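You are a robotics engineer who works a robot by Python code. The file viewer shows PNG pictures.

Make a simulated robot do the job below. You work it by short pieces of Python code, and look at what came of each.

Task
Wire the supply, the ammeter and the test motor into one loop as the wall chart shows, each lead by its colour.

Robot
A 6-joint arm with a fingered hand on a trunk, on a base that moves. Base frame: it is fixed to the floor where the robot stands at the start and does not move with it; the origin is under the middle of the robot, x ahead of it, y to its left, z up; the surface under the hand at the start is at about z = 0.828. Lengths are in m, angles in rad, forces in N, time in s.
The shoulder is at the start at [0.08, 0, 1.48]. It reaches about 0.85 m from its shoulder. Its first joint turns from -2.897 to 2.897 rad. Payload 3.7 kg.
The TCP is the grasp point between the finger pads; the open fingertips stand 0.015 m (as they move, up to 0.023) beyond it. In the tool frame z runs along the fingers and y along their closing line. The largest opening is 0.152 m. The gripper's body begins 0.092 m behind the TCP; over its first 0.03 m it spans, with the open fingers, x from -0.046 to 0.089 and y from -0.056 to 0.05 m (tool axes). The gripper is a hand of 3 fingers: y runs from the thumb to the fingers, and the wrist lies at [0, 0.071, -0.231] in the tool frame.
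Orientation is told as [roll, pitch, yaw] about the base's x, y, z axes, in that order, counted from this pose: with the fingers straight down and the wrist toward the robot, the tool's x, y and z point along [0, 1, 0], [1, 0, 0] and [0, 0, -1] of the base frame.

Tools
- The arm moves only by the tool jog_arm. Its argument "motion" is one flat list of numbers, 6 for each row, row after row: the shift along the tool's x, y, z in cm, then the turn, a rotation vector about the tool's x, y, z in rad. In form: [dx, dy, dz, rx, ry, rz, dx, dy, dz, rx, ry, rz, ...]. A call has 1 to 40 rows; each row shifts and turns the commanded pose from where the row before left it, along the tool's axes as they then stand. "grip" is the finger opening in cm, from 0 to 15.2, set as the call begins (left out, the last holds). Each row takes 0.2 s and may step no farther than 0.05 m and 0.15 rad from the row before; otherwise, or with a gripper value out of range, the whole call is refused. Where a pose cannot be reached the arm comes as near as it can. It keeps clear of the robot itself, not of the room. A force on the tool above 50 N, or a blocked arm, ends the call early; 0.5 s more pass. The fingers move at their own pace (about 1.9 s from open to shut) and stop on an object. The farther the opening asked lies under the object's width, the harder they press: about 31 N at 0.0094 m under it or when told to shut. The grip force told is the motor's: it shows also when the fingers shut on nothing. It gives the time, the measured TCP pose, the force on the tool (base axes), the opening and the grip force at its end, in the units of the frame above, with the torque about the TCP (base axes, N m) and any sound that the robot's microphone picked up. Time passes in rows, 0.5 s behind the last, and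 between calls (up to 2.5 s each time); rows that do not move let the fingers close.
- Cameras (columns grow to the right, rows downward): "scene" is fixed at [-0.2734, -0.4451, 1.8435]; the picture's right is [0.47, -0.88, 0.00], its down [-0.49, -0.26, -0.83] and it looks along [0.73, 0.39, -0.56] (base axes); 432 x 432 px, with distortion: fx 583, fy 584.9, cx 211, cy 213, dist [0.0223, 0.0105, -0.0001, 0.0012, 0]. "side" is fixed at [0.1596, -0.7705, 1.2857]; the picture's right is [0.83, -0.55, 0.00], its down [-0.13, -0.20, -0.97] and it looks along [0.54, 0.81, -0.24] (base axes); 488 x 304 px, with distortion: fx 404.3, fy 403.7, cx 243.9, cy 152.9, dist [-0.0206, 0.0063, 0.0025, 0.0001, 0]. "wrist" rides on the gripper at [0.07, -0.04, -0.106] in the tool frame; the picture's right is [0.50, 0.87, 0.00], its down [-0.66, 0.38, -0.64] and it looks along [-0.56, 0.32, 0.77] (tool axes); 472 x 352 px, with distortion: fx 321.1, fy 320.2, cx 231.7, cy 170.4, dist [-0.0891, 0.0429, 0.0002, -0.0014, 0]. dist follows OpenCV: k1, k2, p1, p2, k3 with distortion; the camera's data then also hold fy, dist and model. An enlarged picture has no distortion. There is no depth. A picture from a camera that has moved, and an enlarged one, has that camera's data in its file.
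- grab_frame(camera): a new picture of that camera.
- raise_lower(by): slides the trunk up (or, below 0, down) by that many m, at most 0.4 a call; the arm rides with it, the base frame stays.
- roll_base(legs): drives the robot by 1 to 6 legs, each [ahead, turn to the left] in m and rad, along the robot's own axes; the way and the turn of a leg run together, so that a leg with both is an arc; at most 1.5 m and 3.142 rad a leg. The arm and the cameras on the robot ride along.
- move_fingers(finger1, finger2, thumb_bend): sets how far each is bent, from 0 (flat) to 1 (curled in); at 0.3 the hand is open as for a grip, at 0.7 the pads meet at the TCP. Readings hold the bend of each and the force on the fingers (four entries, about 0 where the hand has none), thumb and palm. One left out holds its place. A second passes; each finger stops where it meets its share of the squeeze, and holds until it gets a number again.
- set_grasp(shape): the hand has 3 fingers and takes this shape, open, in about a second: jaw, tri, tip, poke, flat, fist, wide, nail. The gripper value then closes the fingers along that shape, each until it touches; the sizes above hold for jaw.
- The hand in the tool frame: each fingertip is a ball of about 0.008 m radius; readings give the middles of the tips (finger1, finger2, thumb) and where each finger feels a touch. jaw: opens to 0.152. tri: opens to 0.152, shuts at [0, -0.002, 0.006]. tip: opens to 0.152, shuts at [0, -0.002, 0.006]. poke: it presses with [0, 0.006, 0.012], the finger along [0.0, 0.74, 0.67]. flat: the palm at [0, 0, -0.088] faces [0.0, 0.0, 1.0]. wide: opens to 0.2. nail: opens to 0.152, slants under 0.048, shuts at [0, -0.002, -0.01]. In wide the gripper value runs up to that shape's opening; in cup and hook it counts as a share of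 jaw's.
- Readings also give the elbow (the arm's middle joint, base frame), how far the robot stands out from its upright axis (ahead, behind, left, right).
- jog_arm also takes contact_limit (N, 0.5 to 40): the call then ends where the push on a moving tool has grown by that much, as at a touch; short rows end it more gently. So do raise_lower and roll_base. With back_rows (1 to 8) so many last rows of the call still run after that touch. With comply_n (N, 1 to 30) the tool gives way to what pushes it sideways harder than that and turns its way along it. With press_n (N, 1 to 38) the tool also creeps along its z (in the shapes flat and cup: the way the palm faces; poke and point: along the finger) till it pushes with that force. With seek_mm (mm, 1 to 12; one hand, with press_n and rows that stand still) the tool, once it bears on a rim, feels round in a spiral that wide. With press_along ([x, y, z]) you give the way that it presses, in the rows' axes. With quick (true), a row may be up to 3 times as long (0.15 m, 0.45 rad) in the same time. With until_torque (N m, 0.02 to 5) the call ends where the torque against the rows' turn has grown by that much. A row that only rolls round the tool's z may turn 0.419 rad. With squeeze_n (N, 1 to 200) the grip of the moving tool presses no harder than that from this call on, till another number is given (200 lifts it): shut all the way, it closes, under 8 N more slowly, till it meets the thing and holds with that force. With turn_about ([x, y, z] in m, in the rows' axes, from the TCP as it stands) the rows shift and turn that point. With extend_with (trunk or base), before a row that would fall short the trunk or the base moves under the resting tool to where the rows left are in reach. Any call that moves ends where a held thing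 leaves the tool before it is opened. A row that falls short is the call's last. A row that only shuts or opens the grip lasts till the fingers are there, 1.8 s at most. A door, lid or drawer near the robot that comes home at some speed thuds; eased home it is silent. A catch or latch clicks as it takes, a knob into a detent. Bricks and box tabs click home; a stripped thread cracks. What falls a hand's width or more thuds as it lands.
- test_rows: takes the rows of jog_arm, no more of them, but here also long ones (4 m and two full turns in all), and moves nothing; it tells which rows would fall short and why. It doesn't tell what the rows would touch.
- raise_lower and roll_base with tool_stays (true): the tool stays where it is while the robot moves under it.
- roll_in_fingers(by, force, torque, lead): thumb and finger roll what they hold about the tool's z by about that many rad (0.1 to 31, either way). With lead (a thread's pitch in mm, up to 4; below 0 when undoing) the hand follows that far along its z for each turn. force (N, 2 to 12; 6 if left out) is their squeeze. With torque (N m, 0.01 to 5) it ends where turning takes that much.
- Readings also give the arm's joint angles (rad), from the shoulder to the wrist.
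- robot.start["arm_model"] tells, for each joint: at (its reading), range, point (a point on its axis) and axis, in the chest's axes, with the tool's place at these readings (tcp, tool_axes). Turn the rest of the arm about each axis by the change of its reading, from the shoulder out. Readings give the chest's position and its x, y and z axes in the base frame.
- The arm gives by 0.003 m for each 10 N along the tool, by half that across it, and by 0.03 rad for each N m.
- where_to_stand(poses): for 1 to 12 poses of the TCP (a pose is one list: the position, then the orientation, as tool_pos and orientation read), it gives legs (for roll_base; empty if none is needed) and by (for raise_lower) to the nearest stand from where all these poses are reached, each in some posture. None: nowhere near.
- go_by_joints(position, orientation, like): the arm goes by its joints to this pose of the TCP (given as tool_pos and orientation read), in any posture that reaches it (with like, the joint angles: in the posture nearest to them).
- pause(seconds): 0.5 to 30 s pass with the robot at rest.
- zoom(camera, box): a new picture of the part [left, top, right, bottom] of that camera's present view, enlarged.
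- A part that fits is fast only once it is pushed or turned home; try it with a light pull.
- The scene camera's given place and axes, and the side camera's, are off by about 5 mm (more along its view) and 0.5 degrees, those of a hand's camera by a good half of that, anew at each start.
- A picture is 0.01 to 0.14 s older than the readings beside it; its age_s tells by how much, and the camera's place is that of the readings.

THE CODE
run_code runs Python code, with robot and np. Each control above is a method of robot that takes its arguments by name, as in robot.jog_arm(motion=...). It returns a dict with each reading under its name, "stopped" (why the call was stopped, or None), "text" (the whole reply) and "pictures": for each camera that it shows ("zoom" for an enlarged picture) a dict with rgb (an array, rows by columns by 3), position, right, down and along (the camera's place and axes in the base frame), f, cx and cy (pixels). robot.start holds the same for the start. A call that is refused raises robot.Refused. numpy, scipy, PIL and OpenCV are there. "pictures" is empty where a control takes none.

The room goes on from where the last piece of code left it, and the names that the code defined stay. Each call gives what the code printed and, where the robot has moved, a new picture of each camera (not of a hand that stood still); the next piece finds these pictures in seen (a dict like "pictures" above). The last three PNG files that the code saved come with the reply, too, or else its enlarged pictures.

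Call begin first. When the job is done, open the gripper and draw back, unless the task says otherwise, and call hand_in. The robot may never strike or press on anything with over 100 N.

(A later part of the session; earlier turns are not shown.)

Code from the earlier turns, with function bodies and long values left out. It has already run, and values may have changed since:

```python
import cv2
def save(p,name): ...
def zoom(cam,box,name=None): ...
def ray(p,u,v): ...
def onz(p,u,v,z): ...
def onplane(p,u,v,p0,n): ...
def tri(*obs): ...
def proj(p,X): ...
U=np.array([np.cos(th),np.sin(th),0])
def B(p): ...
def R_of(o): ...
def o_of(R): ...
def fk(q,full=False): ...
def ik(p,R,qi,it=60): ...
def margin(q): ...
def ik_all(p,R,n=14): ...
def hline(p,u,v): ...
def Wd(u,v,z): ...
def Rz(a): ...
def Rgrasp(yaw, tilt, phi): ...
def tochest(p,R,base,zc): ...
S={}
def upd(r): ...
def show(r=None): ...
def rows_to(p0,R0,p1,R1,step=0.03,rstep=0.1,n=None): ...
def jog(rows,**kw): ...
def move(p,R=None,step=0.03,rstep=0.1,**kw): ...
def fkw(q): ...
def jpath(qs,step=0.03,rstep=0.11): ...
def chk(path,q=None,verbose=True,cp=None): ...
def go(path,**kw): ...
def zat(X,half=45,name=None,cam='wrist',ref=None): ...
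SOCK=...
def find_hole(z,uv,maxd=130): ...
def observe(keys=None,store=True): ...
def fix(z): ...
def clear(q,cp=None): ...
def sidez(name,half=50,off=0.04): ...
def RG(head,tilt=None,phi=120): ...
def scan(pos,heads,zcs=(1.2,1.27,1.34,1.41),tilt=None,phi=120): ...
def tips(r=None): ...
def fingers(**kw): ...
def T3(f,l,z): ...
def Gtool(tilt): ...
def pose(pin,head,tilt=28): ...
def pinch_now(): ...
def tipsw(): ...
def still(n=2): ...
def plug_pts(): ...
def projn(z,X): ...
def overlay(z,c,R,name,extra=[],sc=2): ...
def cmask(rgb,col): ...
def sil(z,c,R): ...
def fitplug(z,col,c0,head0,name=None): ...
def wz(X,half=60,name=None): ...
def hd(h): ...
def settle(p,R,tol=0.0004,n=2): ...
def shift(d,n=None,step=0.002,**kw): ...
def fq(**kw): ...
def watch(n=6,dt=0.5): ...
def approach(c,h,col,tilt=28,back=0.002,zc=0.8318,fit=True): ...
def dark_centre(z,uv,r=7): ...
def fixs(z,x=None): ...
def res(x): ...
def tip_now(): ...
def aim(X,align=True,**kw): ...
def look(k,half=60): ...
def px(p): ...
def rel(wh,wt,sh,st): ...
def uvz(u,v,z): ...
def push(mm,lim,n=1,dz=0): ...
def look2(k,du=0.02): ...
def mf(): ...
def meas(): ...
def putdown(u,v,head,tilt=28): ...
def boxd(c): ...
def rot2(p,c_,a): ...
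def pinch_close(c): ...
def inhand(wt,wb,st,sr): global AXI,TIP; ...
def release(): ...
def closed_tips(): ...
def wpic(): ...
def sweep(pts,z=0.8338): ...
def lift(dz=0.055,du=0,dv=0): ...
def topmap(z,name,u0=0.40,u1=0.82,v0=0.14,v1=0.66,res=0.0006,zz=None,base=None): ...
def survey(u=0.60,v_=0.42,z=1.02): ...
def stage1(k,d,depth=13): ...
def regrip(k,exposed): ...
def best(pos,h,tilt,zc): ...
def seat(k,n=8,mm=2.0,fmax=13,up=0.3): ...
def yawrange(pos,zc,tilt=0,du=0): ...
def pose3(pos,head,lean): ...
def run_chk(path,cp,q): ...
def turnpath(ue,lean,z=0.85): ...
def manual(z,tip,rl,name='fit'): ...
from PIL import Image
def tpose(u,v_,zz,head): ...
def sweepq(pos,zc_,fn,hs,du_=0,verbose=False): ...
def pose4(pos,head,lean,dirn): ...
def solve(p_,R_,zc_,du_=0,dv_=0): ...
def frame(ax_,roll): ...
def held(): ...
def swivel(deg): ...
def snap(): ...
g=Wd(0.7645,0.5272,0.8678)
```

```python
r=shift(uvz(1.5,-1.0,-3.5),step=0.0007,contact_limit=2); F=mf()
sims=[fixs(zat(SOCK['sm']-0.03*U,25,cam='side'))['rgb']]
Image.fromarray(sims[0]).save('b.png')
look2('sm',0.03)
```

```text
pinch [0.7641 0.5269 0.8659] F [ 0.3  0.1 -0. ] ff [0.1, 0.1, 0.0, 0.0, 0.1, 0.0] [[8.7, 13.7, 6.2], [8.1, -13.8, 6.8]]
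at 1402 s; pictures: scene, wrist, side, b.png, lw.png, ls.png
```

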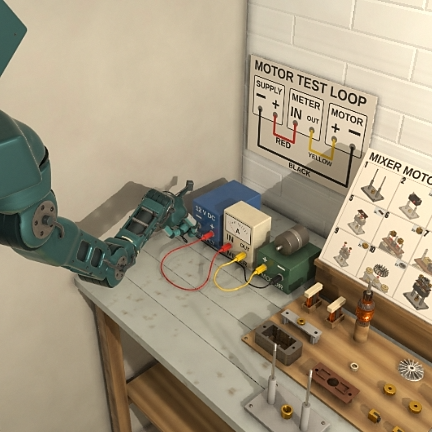

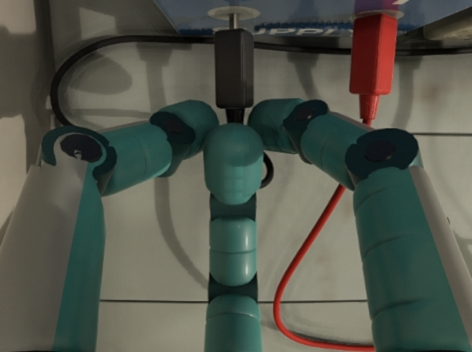

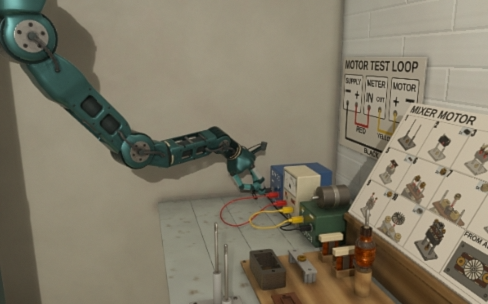

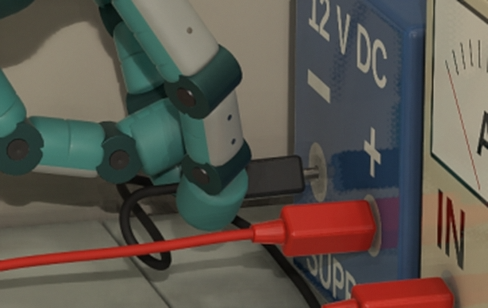

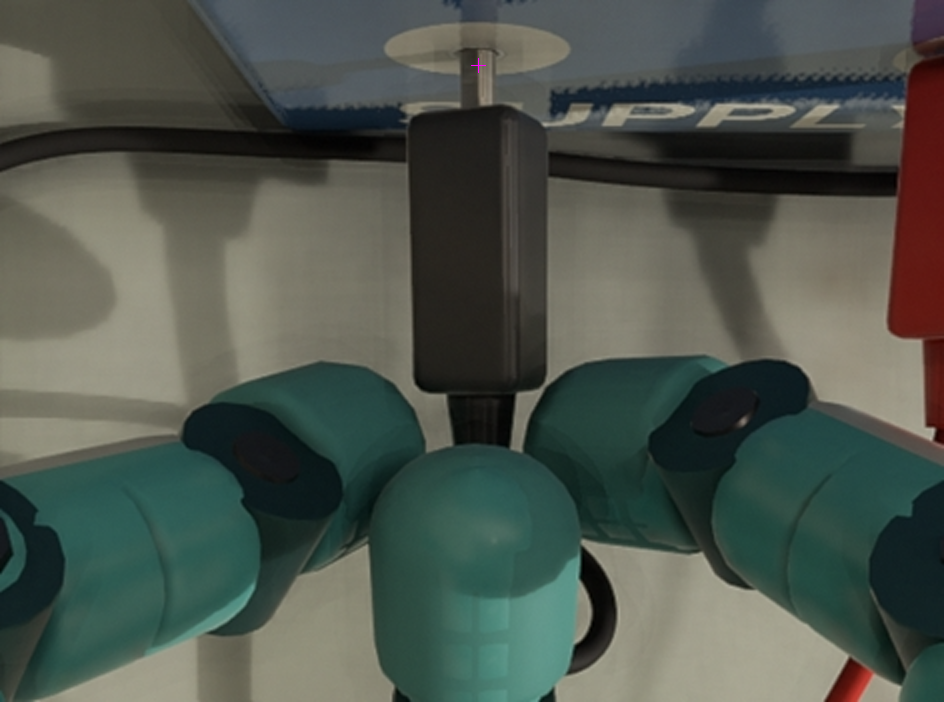

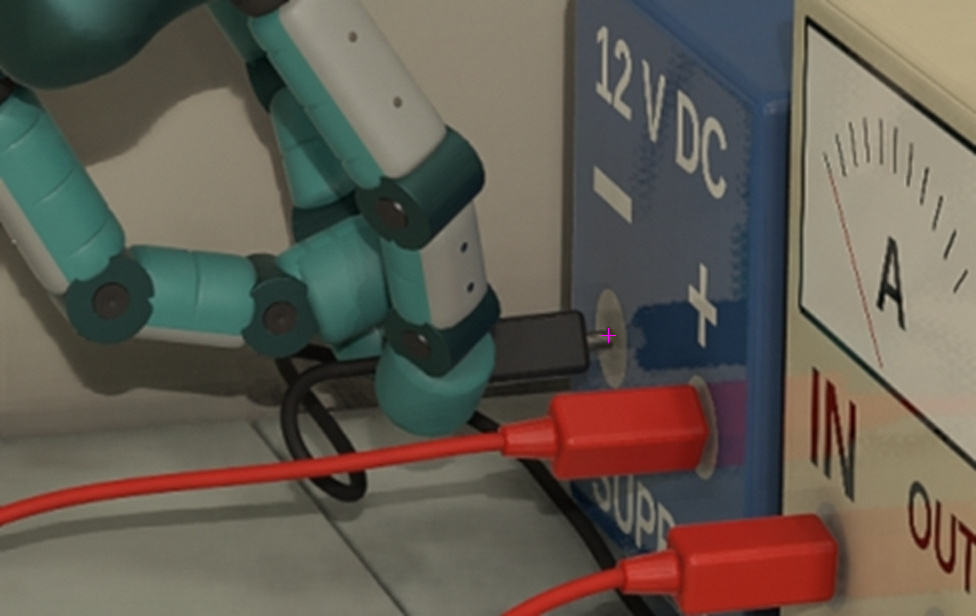

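```python
fingers(thumb_bend=0.69); fingers(finger1=0.705); F=mf()
if held():
    r=shift(uvz(0.5,0,1.6),step=0.0006); F=mf()
    seat('sm',14,2.2,13,up=0.3)
else: look2('sm',0.03)
```

```text
{'thumb_bend': 0.69} bend [0.66, 0.84, 0.69] tips(f,l,z) [[8.7, 13.7, 6.2], [14.0, 0.2, -16.2], [5.3, -7.8, 6.6]] ff [0.0, 0.1, 0.0, 0.0, 0.8, 0.0] gf 0.5
{'finger1': 0.705} bend [0.69, 0.84, 0.69] tips(f,l,z) [[4.4, 8.1, 6.4], [14.0, 0.2, -16.2], [5.4, -8.7, 7.2]] ff [7.1, 0.0, 0.0, 0.0, 6.9, 0.0] gf 6.6
pinch [0.7643 0.527  0.8658] F [ 0.7 -0.1 -0.2] ff [6.9, 0.1, 0.1, 0.0, 6.7, 0.1] [[4.4, 8.1, 6.4], [5.4, -8.7, 7.2]]
pinch [0.7652 0.5262 0.8667] F [-0.2  0.1 -0.3] ff [7.2, 0.1, 0.0, 0.0, 7.0, 0.0] [[4.4, 8.1, 6.4], [5.4, -8.7, 7.2]]
pinch [0.7652 0.5262 0.8667] F [ 0.   0.  -0.1] ff [7.0, 0.1, 0.0, 0.1, 7.0, 0.0] [[4.4, 8.1, 6.4], [5.4, -8.7, 7.2]]
pinch [0.7648 0.5265 0.8677] F [-3.9  0.3 -0.1] ff [5.6, 0.1, 0.0, 0.0, 5.7, 0.1] [[4.4, 8.1, 6.4], [5.2, -9.1, 6.5]]
pinch [0.7662 0.5273 0.8664] F [-5.4  0.1 -1.4] ff [7.0, 0.1, 0.0, 0.0, 6.6, 0.0] [[5.7, 8.8, 5.9], [6.0, -9.4, 5.5]]
pinch [0.7691 0.5258 0.866 ] F [-7.4 -0.6 -1. ] ff [10.6, 0.0, 0.0, 0.0, 7.4, 0.0] [[4.5, 7.0, 6.7], [5.6, -10.5, 4.7]]
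pinch [0.769  0.5256 0.8641] F [-8.1 -0.6 -1.3] ff [12.2, 0.0, 0.0, 0.0, 6.0, 0.1] [[4.3, 8.7, 4.9], [5.4, -9.5, 6.8]]
pinch [0.7698 0.5252 0.8626] F [-10.5  -1.4   0.1] ff [14.6, 0.1, 0.0, 0.0, 6.5, 0.1] [[4.3, 8.7, 4.9], [5.4, -9.5, 6.8]]
pinch [0.7725 0.5254 0.8634] F [-9.8 -1.  -2.1] ff [14.5, 0.0, 0.1, 0.1, 5.5, 0.0] [[3.9, 7.0, 7.1], [5.6, -10.1, 6.5]]
pinch [0.7756 0.5266 0.8631] F [-10.3  -0.7   0.1] ff [14.7, 0.1, 0.0, 0.1, 5.8, 0.1] [[3.1, 6.3, 7.7], [5.6, -10.1, 6.5]]
pinch [0.776  0.5264 0.8627] F [-14.4  -0.8   0. ] ff [16.9, 0.1, 0.1, 0.1, 7.5, 0.0] [[3.4, 6.6, 5.8], [5.6, -10.1, 6.5]]
at 1426 s; pictures: scene, wrist, side, seq.png, lw.png, ls.png
```

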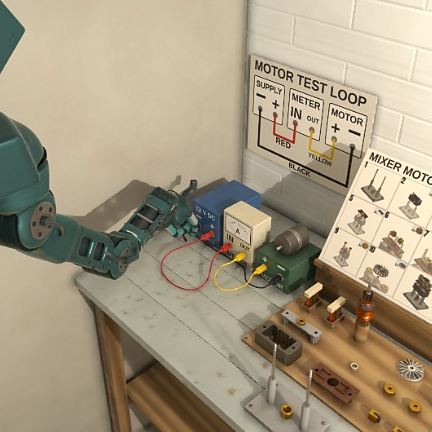

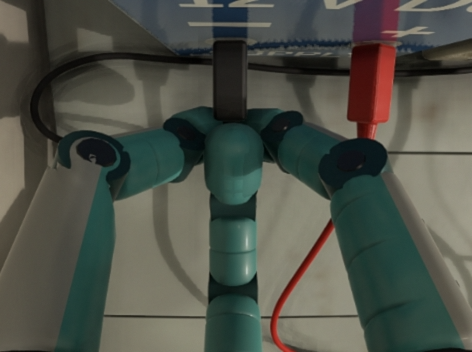

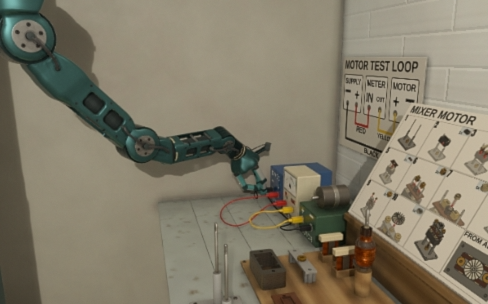

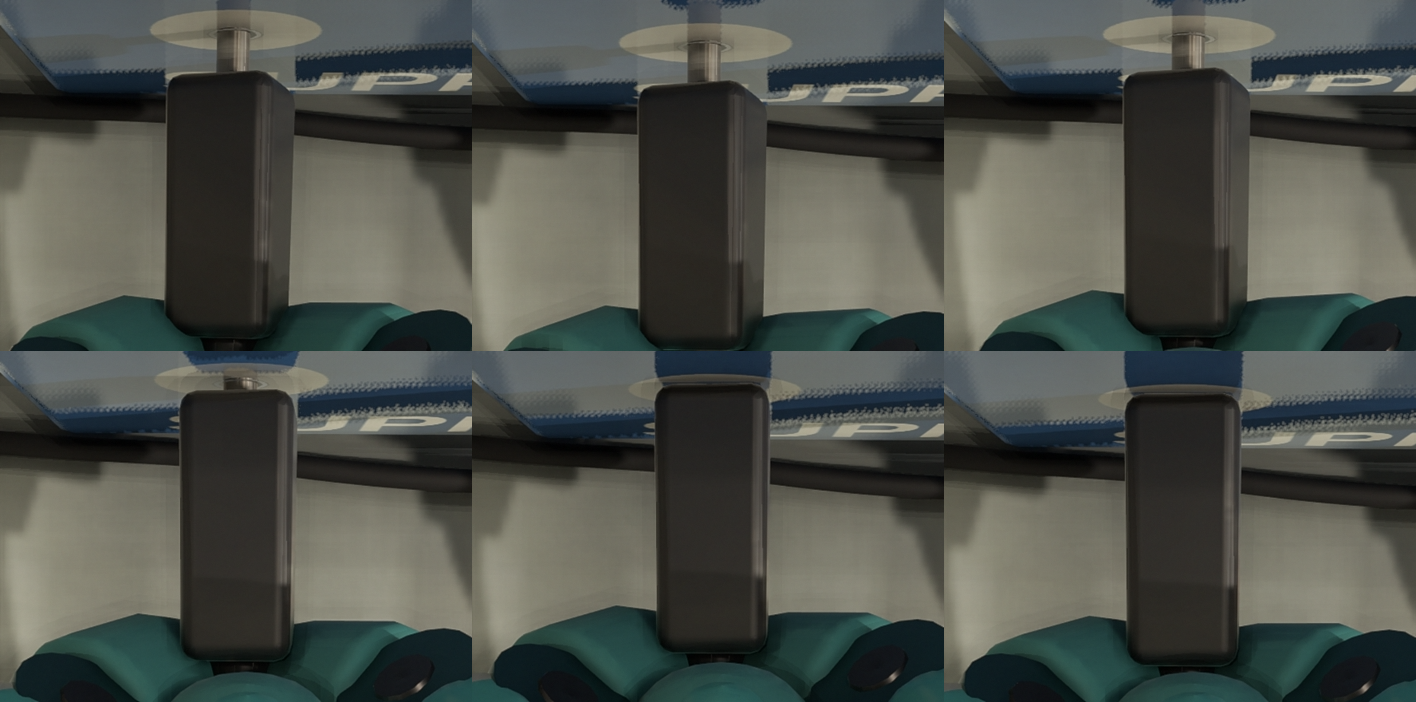

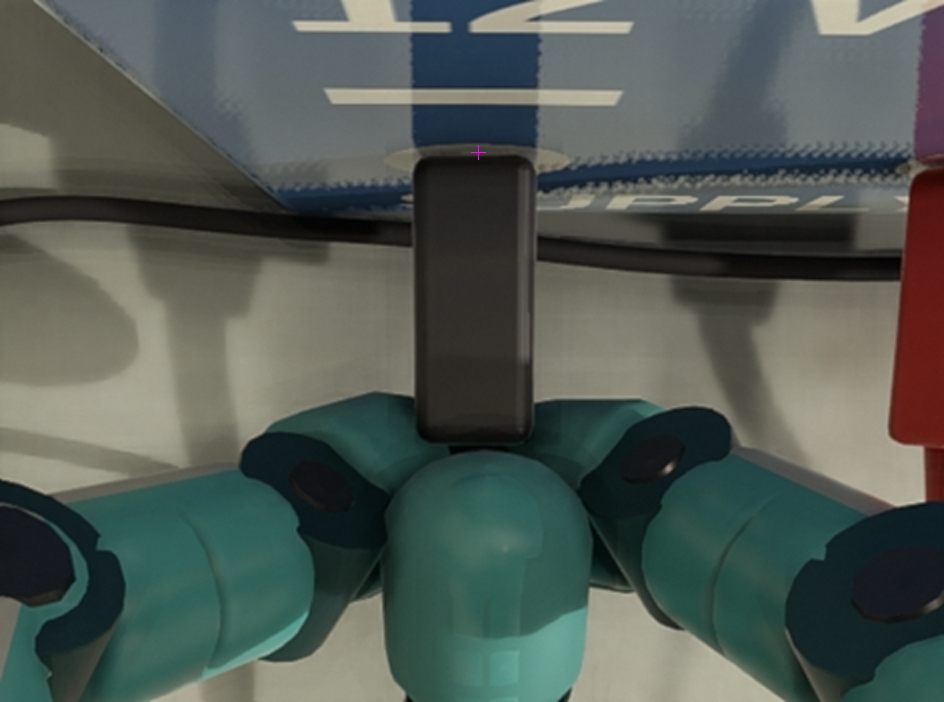

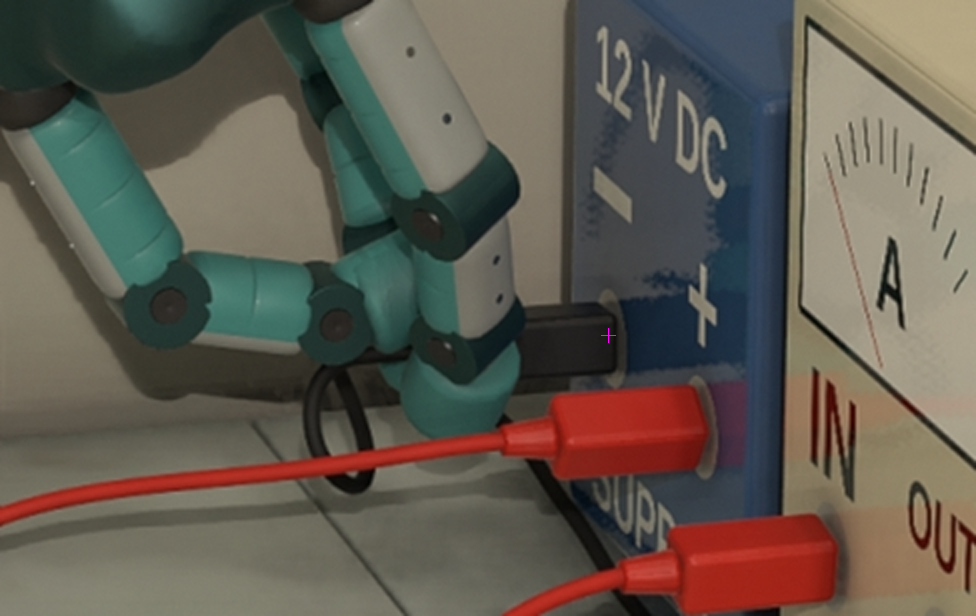

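```python
release()
print(S['r']['text'][-400:])
go([pose(Wd(0.64,0.47,0.99),0,35)],step=0.015)
z=robot.zoom(camera='side',box=[262,160,352,235]); Image.fromarray(z['pictures']['zoom']['rgb']).resize((976,616)).save('a.png')
z=robot.zoom(camera='scene',box=[175,170,325,320]); Image.fromarray(z['pictures']['zoom']['rgb']).resize((864,864)).save('b.png')
```

```text
pinch [0.7758 0.5265 0.8627] F [-11.5  -0.9  -0.1] ff [14.6, 0.0, 0.0, 0.0, 6.0, 0.1] [[3.4, 6.6, 5.8], [5.4, -8.3, 6.5]]
pinch [0.7757 0.5264 0.8629] F [-7.1  0.3 -0.7] ff [11.3, 0.0, 0.1, 0.0, 5.3, 0.0] [[3.4, 6.6, 5.8], [5.4, -8.3, 6.5]]
pinch [0.7752 0.5265 0.8636] F [-3.9  0.2 -0.8] ff [8.7, 0.0, 0.0, 0.0, 3.8, 0.0] [[4.3, 6.7, 6.6], [5.4, -8.3, 6.5]]
pinch [0.7733 0.5264 0.8641] F [-2.1  0.5  0. ] ff [3.6, 0.0, 0.0, 0.1, 4.6, 0.0] [[5.0, 8.8, 4.9], [5.8, -8.5, 6.8]]
{'finger1': 0.65, 'thumb_bend': 0.65} bend [0.65, 0.84, 0.65] tips(f,l,z) [[9.1, 16.1, 6.6], [14.2, 0.2, -15.4], [8.4, -15.0, 6.1]] ff [0.1, 0.0, 0.0, 0.0, 0.0, 0.0] gf 0.2
{'finger1': 0.62, 'thumb_bend': 0.62} bend [0.62, 0.84, 0.62] tips(f,l,z) [[10.9, 20.0, 6.1], [14.2, 0.2, -15.4], [12.3, -20.3, 5.3]] ff [0.0, 0.1, 0.0, 0.0, 0.0, 0.0] gf 0.0
1436.4 [0.62, 0.84, 0.62] [[10.9, 20.0, 6.1], [14.2, 0.2, -15.4], [12.3, -20.3, 5.3]] [0.0, 0.0, 0.0, 0.1, 0.0, 0.0] 0.1 [0.26, -0.05, -0.13]
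uvz [0.7196 0.5267 0.9332] o [0.432, 0.24, -2.383] F [0.6, -1.1, 0.4] mean None grip 0.0256 0.0 q [-0.485, 0.503, 0.0, 1.471, 0.232, -0.977, 2.393]
-0.485, 0.503, 0.0, 1.471, 0.232, -0.977, 2.393]
elbow: [0.4487, 0.2095, 1.0486]
joints allow a turn about the tool's z of: [0.349, -5.585]
trunk travel left (down, up): [-0.692, 0.148]
robot x, y, heading: [0.1812, 0.2054, -0.334]
stands out: [0.657, 0.268, 0.335, 0.304]
chest position: [0.1797, 0.2046, 1.3312]
chest axes: [[0.9436, -0.3311, 0.0002], [0.3311, 0.9436, 0.0], [-0.0001, 0.0001, 1.0]]
ok margin 0.48 wall 0.050 palm top 0.152 elbow sing 1.03 q [-0.49  0.23  0.    2.09  0.17 -1.22  2.42]
uvz [0.6288 0.4704 0.9892] o [0.545, 0.293, -2.353] F [-0.3, -0.7, 0.0] mean None grip 0.0256 0.1 q [-0.494, 0.22, 0.0, 2.096, 0.166, -1.213, 2.421]
at 1444 s; pictures: scene, wrist, side, a.png, b.png
```

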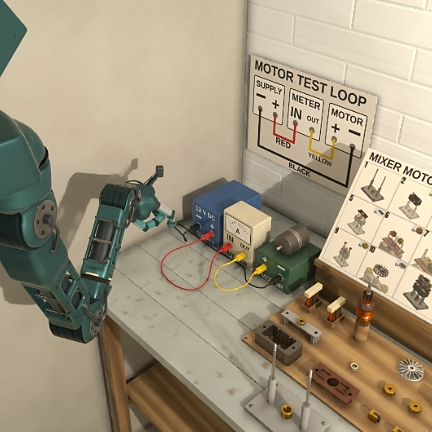

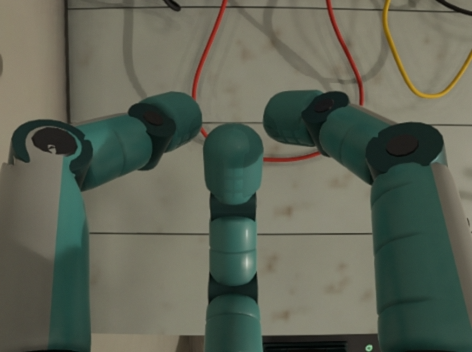

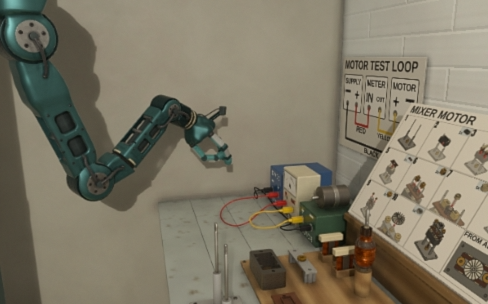

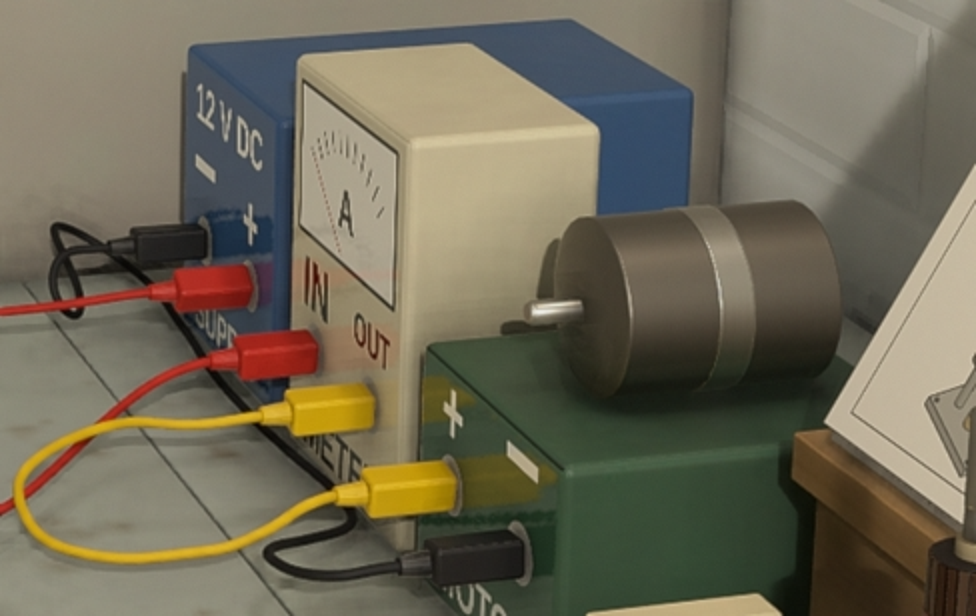

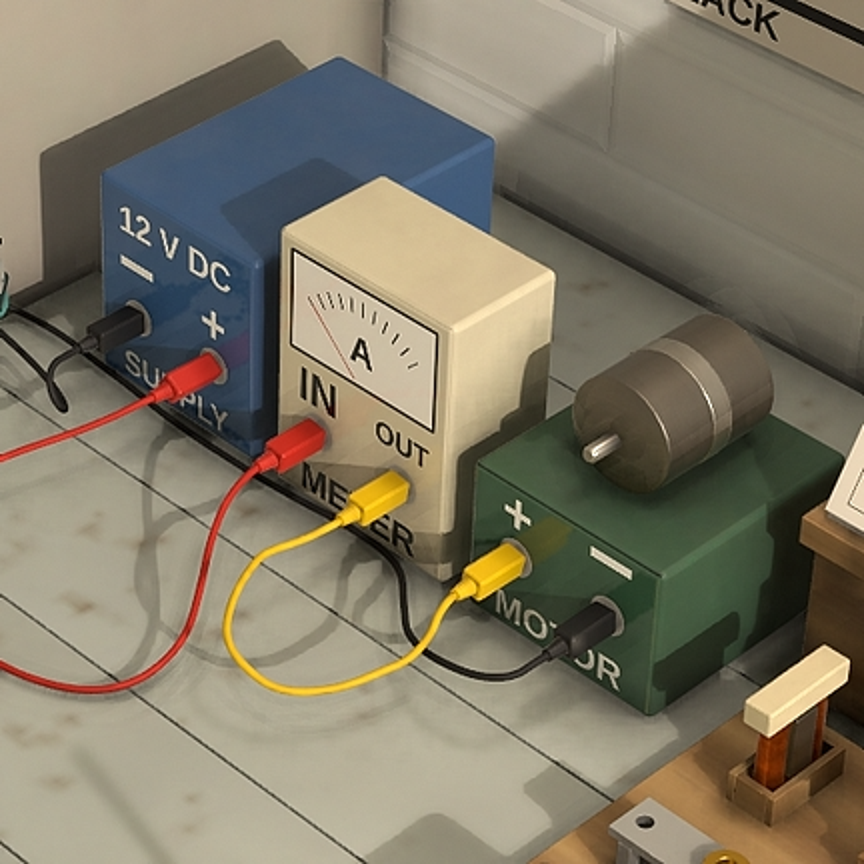

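```python
robot.move_fingers(finger1=0.6,thumb_bend=0.6); upd(robot.pause(seconds=0.5))
tiles=[]
for pair in (('sm','sp'),('mi','mo'),('Mp','Mm')):
    vm=B((SOCK[pair[0]]+SOCK[pair[1]])/2)[1]
    go([pose(Wd(0.755,vm,0.94),0,22)],step=0.012)
    for k in pair:
        zz=wz(SOCK[k]-0.008*U,40); im=zz['rgb'].copy(); cv2.putText(im,k,(8,24),0,0.8,(255,255,255),2); tiles.append(im)
Image.fromarray(np.vstack([np.hstack(tiles[0::2]),np.hstack(tiles[1::2])])).save('seq.png')
z=robot.zoom(camera='scene',box=[240,50,385,195]); Image.fromarray(z['pictures']['zoom']['rgb']).resize((648,648)).save('b.png')
```

```text
ok margin 0.57 wall 0.064 palm top 0.151 elbow sing 1.08 q [-0.39  0.62  0.    1.35  0.33 -1.08  2.35]
uvz [0.746  0.4994 0.9424] o [0.34, 0.186, -2.402] F [-0.2, 0.3, -0.3] mean None grip 0.0324 0.1 q [-0.391, 0.618, 0.0, 1.351, 0.333, -1.086, 2.342]
ok margin 0.69 wall 0.077 palm-box top 0.159 elbow sing 1.12 q [-0.12  0.52  0.    1.53  0.53 -1.26  2.14]
uvz [0.7459 0.3709 0.9424] o [0.337, 0.188, -2.4] F [0.1, 0.3, -0.2] mean None grip 0.0324 0.0 q [-0.122, 0.515, 0.0, 1.539, 0.527, -1.265, 2.142]
ok margin 0.60 wall 0.077 palm-box top 0.156 elbow sing 1.29 q [ 0.17  0.53  0.    1.52  0.71 -1.41  1.93]
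uvz [0.7432 0.2412 0.9428] o [0.337, 0.188, -2.4] F [-0.3, 0.1, 0.3] mean None grip 0.0324 0.0 q [0.169, 0.52, 0.0, 1.532, 0.714, -1.414, 1.923]
at 1454 s; pictures: scene, wrist, side, seq.png, b.png
```

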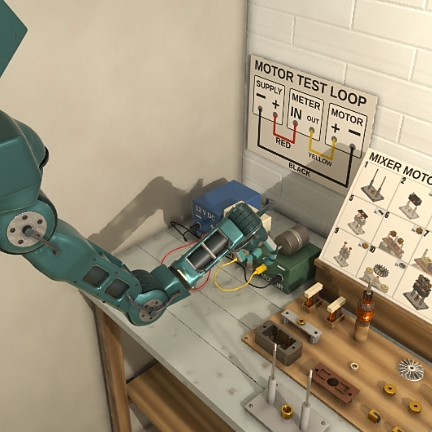

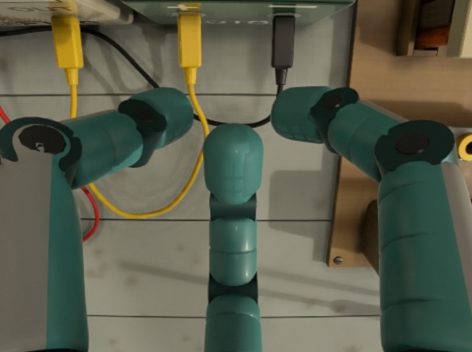

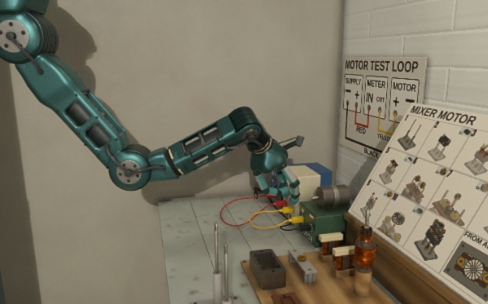

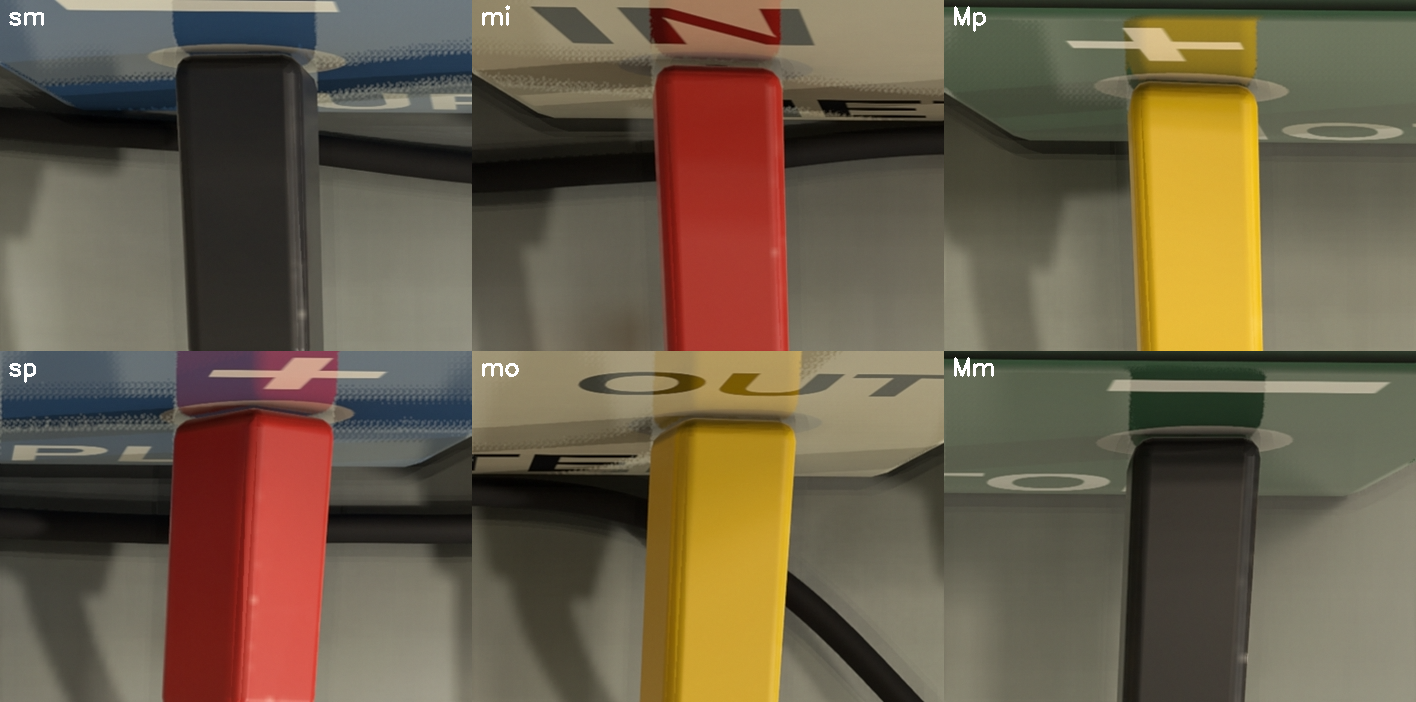

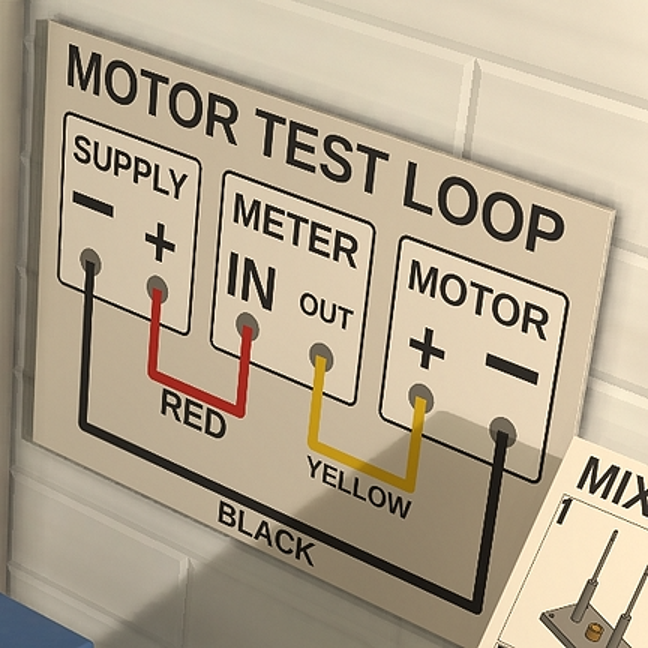

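```python
go([pose(Wd(0.66,0.28,1.02),0,25)],step=0.015)
r=robot.raise_lower(by=0.10); upd(r)
go([pose(Wd(0.56,0.32,1.12),0,25)],step=0.015)
upd(robot.set_grasp(shape='jaw')); upd(robot.jog_arm(motion=[0,0,0,0,0,0],grip=15.2))
r=upd(robot.pause(seconds=8)); show(); print(r['text'][:600])
now=robot.grab_frame(camera='scene')['pictures']['scene']['rgb']; st=robot.start['pictures']['scene']['rgb']
Image.fromarray(np.hstack([st[150:,60:],now[150:,60:]])).resize((1488,564),Image.LANCZOS).save('seq.png')
z=robot.zoom(camera='side',box=[215,160,352,245]); Image.fromarray(z['pictures']['zoom']['rgb']).resize((976,616)).save('a.png')
```

```text
ok margin 0.31 wall 0.111 palm-box top 0.145 elbow sing 1.46 q [ 0.11  0.37  0.    2.13  0.67 -1.69  2.22]
uvz [0.6514 0.2809 1.0212] o [0.383, 0.207, -2.399] F [-0.4, 0.3, -0.8] mean None grip 0.0324 0.0 q [0.101, 0.372, 0.0, 2.131, 0.66, -1.689, 2.225]
ok margin 0.05 wall 0.244 palm top 0.235 elbow sing 1.71 q [-0.01  0.15  0.    2.52  0.59 -1.79  2.37]
uvz [0.5513 0.3204 1.1218] o [0.389, 0.217, -2.391] F [0.6, 0.1, -0.1] mean None grip 0.0324 0.0 q [-0.014, 0.15, 0.0, 2.512, 0.595, -1.773, 2.367]
uvz [0.551  0.3205 1.1218] o [0.389, 0.217, -2.391] F [-1.0, -0.1, -0.1] mean [0.04, 0.07, 0.04] grip 0.1517 0.0 q [-0.014, 0.15, 0.0, 2.512, 0.595, -1.775, 2.367]
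clock: 1469.5
tool_pos: [0.6264, 0.1182, 1.1218]
orientation: [0.389, 0.217, -2.391]
contact_force: [-1.0, -0.1, -0.1]
mean force: [0.04, 0.07, 0.04]
wrist_torque: [0.0, 0.01, 0.0]
grip_width: 0.1517
gripper_force: 0.0
shape: jaw
bend: [0.3, 0.3, 0.3]
finger forces: [0.0, 0.1, 0.0, 0.0, 0.1, 0.1]
fingertips: [[0.074, 0.0422, 0.0069], [-0.0732, 0.042, 0.0057], [-0.0002, -0.0853, 0.0054]]
joint angles: [-0.014, 0.15, 0.0, 2.512, 0.595, -1.775, 2.367]
elbow: [0.341, 0.152, 1.1001]
trunk travel left (down, up): [-0.792, 0.048]
robot x, y, heading: [0.1812, 0.2054, -0.334]
stands out: [0.503, 0.268
at 1469 s; pictures: scene, wrist, side, seq.png, a.png
```

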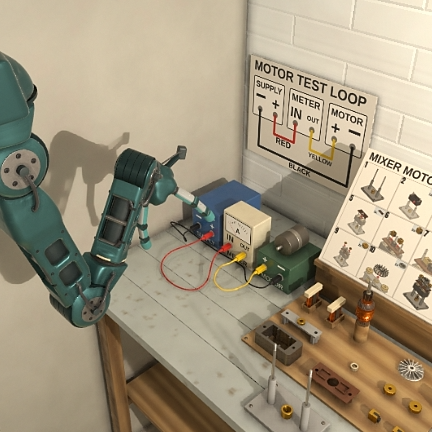

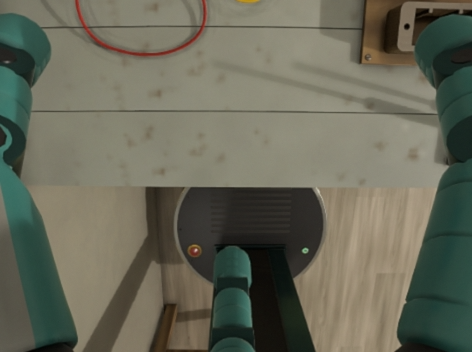

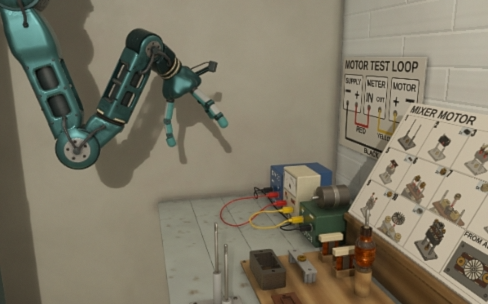

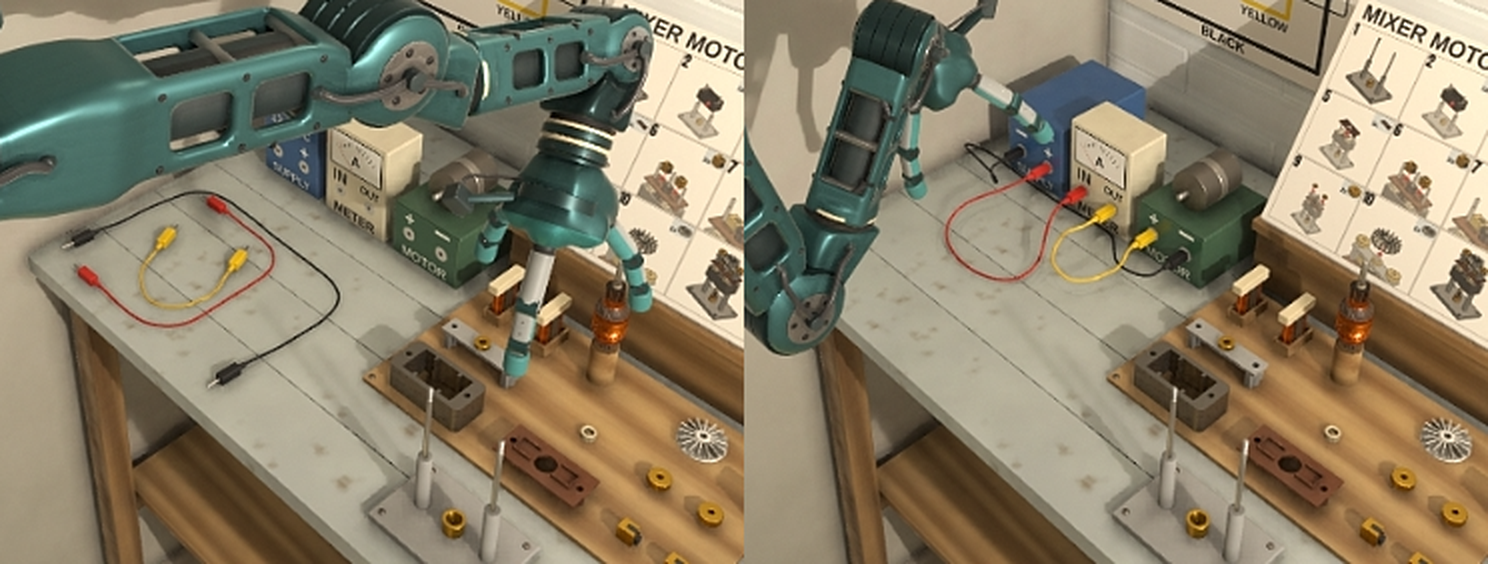

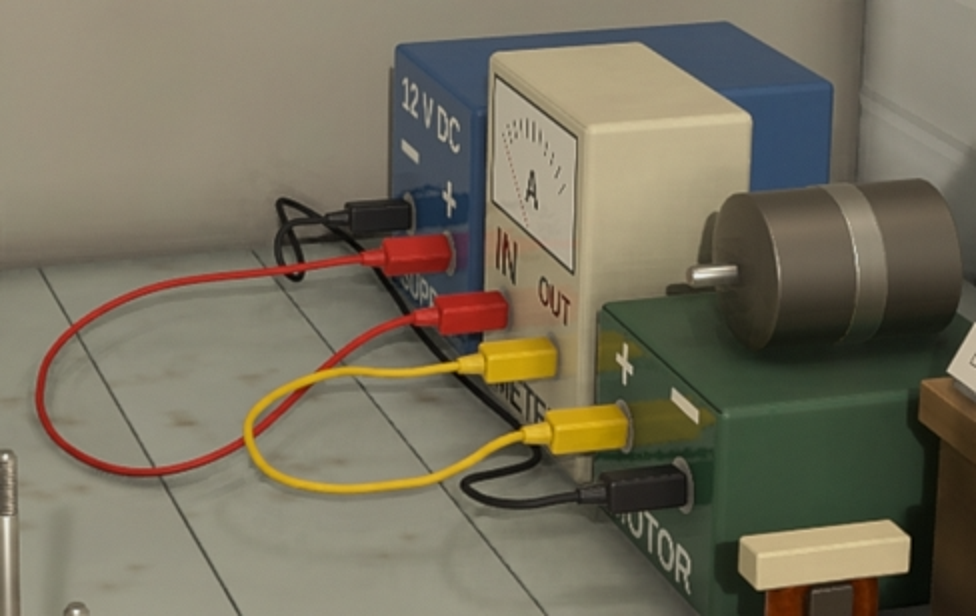

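Request:
hand_in()

```text
Handed in.
```

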